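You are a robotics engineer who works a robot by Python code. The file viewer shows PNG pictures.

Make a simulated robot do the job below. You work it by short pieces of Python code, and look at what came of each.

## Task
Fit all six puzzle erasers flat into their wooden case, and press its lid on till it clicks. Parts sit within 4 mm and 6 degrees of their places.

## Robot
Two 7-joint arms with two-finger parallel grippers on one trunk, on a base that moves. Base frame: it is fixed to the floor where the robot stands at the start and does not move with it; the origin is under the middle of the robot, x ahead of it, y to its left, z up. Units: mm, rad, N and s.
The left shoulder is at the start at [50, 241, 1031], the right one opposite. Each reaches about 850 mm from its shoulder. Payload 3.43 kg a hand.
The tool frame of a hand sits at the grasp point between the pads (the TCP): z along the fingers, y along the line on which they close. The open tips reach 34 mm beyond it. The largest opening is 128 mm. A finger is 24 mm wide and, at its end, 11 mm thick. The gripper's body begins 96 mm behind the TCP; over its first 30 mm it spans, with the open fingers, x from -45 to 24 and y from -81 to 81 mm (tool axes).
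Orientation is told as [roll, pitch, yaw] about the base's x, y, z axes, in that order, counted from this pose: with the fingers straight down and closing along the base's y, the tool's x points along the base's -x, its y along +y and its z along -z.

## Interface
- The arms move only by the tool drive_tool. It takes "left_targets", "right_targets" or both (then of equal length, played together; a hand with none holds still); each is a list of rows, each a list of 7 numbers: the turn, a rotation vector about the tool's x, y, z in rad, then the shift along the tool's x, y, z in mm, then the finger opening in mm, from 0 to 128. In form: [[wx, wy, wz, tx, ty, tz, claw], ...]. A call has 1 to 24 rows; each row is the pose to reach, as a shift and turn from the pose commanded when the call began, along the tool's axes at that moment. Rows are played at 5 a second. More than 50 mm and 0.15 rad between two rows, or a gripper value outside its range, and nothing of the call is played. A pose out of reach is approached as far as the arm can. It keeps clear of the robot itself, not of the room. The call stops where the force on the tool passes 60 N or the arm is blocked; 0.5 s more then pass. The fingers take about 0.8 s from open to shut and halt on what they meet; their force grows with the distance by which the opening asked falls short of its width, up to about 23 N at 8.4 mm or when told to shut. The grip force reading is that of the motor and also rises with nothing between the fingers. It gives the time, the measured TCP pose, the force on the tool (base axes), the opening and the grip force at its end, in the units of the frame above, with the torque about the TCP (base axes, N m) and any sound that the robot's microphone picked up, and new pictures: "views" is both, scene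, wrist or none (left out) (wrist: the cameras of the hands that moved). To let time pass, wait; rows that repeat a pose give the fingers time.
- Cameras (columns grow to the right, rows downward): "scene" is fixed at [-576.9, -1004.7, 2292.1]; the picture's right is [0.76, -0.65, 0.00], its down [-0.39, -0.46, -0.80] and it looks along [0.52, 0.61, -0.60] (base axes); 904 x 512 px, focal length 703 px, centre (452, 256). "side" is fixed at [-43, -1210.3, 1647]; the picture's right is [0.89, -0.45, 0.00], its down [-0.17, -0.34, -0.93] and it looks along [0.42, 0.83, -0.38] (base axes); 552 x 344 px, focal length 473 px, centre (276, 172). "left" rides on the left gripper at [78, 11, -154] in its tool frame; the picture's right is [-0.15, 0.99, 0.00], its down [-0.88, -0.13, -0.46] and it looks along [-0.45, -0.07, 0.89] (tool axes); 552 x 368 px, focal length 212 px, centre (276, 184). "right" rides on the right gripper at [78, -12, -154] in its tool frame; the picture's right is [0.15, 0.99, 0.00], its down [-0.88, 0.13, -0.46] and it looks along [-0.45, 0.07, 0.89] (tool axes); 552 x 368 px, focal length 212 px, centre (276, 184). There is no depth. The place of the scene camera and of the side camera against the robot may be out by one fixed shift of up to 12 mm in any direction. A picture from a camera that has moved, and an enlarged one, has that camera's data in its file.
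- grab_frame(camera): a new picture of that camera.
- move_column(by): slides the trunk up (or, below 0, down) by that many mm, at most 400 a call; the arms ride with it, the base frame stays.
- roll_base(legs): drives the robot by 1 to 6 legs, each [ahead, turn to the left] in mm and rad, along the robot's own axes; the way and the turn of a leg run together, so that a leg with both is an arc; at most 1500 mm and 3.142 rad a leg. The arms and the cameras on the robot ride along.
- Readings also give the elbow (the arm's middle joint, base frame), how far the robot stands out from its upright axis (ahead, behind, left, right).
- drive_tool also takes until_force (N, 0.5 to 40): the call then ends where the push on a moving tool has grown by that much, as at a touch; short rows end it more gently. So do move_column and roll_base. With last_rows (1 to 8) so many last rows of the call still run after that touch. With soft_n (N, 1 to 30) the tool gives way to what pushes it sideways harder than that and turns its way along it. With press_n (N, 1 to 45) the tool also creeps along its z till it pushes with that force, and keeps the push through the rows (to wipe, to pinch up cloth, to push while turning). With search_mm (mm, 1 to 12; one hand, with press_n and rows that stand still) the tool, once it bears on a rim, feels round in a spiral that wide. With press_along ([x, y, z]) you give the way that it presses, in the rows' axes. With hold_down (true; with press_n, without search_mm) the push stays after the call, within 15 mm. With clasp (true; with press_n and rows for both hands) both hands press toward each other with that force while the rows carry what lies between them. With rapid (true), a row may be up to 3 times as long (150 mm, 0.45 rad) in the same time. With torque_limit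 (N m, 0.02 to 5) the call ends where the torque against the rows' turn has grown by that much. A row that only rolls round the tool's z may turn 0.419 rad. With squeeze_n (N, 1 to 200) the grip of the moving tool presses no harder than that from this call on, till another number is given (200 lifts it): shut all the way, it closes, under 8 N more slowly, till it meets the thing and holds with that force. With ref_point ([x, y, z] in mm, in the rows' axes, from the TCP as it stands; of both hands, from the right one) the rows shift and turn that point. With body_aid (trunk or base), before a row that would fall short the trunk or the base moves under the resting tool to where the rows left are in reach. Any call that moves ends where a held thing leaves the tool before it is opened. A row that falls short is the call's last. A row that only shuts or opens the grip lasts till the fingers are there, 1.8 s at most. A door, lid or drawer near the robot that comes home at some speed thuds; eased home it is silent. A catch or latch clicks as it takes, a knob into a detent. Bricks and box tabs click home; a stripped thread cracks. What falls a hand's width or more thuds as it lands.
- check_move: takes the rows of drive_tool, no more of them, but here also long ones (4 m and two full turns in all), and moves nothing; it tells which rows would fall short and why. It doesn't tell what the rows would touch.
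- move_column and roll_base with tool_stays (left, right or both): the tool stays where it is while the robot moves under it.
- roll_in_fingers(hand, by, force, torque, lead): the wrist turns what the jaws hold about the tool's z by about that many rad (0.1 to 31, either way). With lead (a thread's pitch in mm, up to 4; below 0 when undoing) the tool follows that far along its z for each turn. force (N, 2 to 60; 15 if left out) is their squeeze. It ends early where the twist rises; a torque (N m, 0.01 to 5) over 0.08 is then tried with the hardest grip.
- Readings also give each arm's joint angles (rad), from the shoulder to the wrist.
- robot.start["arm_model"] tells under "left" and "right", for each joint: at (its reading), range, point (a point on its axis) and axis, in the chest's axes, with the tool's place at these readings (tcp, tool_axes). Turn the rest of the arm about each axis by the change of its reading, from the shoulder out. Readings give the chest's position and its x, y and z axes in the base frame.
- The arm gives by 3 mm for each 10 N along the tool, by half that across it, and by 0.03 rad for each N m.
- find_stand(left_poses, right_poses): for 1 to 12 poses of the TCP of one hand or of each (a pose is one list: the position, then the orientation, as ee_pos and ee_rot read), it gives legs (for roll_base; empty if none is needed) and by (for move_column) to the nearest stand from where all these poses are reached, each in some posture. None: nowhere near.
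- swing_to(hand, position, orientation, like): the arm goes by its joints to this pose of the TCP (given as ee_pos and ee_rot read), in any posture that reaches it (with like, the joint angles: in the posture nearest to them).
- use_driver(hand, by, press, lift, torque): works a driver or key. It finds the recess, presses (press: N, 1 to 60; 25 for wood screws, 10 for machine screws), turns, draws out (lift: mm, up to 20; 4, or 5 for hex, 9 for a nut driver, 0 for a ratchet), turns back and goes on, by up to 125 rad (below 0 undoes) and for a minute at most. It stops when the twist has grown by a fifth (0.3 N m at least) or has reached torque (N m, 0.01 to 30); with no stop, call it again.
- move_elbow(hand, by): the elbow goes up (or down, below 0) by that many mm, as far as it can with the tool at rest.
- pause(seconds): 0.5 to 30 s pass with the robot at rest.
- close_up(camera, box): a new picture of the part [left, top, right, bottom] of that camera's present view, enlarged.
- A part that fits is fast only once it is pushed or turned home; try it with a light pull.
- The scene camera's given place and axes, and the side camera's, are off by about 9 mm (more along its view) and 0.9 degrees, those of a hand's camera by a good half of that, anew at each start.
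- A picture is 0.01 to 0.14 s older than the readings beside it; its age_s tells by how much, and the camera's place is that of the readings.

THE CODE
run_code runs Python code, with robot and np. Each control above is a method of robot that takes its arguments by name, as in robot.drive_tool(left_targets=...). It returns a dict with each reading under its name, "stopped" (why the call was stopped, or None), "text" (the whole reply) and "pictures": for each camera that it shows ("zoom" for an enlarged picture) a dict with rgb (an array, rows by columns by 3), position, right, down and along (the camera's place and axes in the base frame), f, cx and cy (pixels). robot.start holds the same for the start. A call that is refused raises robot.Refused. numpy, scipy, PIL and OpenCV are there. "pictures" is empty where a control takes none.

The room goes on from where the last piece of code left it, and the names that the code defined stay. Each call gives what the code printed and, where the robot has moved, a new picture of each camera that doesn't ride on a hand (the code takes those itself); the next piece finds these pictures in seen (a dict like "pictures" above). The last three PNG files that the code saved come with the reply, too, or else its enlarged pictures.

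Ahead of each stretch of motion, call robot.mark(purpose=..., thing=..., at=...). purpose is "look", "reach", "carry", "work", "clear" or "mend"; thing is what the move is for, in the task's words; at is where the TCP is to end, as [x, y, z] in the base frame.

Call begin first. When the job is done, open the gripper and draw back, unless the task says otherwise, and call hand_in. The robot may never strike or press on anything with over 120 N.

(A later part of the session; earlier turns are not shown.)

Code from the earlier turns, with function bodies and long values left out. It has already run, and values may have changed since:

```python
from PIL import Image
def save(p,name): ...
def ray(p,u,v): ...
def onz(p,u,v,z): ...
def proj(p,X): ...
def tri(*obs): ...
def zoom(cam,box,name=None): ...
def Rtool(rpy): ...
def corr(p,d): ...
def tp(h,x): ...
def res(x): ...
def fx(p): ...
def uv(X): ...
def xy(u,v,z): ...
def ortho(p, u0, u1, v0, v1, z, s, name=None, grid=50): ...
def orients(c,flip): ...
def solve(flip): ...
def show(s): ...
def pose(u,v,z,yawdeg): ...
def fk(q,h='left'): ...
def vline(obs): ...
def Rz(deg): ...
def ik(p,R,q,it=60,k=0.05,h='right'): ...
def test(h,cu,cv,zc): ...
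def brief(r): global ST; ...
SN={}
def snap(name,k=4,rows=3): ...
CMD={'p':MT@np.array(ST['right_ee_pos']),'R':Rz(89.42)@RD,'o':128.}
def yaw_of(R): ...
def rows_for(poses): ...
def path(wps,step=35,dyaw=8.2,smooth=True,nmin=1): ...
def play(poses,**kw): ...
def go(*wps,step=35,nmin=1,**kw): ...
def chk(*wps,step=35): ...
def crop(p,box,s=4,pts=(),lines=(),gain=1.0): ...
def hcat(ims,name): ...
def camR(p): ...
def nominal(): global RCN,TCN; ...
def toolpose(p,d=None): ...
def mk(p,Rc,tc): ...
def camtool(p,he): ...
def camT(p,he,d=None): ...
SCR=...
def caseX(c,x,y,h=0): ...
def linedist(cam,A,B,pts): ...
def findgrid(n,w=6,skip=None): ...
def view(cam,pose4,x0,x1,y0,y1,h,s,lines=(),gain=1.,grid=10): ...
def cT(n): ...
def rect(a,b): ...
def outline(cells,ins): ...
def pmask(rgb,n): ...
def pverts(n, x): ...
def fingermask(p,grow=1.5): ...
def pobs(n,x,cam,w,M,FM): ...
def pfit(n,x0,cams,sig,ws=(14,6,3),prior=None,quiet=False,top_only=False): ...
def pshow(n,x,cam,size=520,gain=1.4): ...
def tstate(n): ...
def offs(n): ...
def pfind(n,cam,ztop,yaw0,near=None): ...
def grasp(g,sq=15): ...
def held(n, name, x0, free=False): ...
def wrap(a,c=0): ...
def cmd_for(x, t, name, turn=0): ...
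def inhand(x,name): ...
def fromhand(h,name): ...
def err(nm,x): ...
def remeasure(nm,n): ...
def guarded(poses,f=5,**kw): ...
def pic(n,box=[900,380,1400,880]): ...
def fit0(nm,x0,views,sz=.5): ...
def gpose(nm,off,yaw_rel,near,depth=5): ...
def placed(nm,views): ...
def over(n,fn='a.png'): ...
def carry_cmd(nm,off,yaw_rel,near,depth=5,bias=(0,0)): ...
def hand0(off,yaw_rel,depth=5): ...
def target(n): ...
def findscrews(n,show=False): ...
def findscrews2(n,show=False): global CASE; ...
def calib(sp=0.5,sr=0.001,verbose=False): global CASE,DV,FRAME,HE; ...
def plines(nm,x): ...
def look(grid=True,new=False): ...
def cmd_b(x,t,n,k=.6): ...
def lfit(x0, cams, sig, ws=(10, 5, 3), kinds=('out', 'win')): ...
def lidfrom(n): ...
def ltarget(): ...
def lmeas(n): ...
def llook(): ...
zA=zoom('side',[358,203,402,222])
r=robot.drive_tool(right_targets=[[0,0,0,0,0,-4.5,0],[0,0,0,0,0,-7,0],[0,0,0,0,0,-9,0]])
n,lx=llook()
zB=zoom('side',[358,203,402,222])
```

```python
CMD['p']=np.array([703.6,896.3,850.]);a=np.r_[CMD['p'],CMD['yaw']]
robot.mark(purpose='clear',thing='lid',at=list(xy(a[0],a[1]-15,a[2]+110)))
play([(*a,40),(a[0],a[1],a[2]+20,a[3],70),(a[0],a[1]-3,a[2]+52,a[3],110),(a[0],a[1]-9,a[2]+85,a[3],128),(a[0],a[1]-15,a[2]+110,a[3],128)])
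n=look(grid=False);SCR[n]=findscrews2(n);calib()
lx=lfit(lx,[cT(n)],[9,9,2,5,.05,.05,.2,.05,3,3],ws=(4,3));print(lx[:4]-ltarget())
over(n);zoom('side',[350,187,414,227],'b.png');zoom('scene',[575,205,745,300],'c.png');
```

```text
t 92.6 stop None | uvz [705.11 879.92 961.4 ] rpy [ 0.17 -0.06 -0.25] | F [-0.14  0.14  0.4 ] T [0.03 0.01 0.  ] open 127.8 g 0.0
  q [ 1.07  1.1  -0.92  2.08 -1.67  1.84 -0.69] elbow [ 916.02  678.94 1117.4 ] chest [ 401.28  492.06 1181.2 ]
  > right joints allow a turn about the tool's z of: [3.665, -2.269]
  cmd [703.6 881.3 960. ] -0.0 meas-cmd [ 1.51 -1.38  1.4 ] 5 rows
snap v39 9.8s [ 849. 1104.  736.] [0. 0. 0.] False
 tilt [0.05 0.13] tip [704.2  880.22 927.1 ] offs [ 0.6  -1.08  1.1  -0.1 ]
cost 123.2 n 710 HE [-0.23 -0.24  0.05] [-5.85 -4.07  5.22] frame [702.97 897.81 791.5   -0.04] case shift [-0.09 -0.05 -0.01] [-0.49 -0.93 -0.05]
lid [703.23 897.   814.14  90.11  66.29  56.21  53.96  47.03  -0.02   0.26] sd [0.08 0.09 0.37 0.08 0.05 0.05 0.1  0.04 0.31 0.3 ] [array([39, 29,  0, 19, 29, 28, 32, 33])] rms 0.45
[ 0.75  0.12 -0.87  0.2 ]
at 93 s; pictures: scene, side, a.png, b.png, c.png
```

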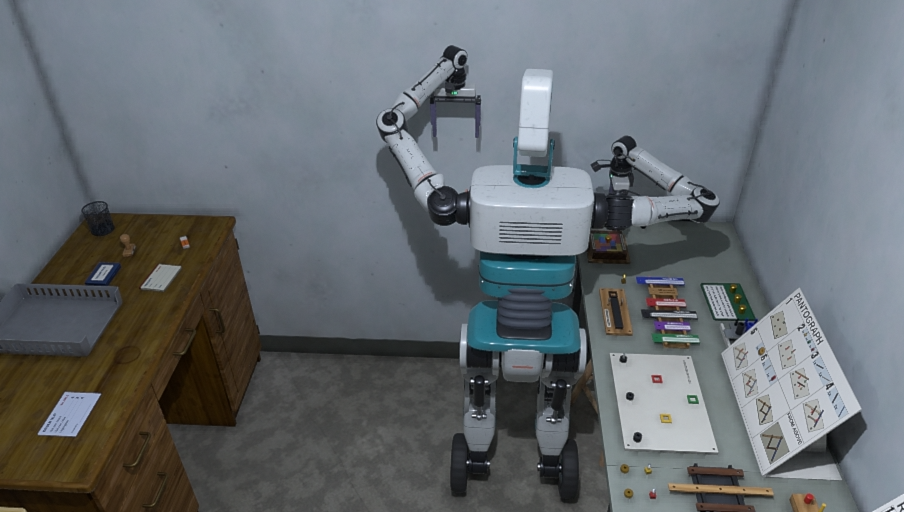

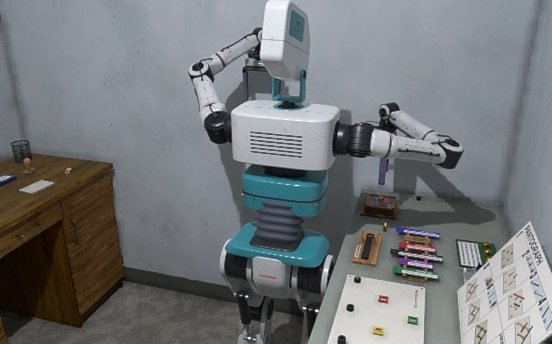

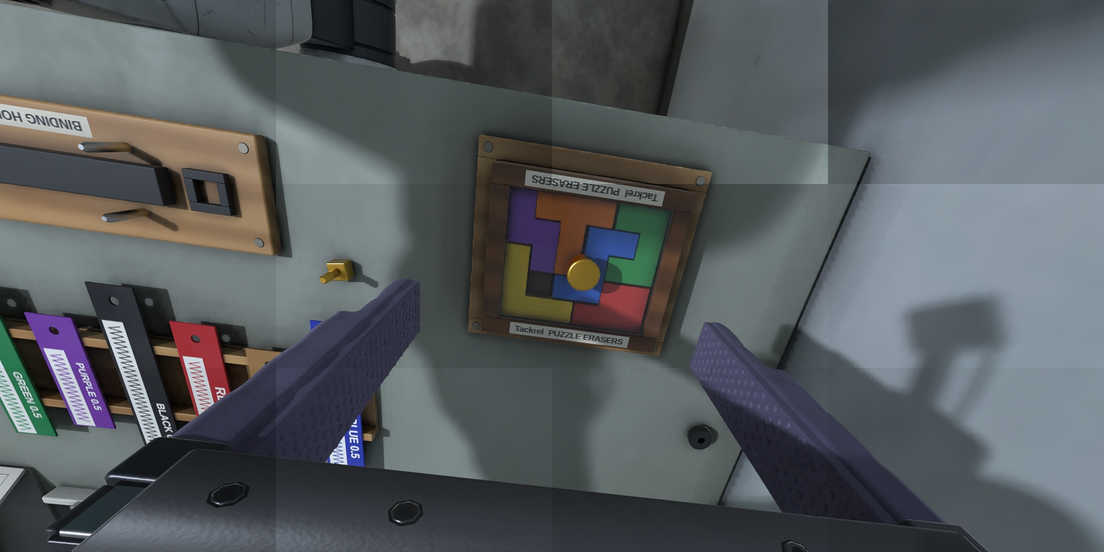

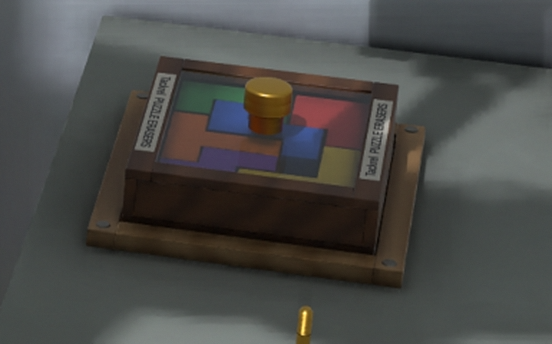

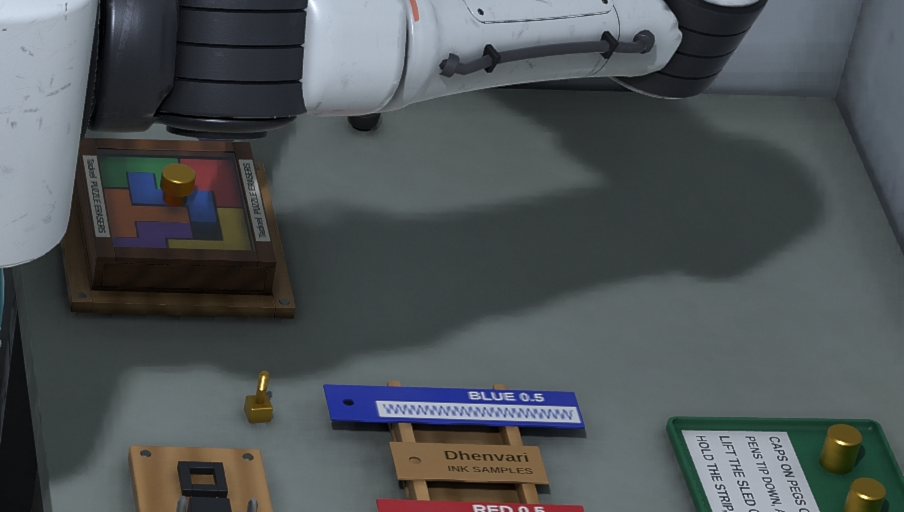

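Request:
hand_in()

```text
Handed in.
```

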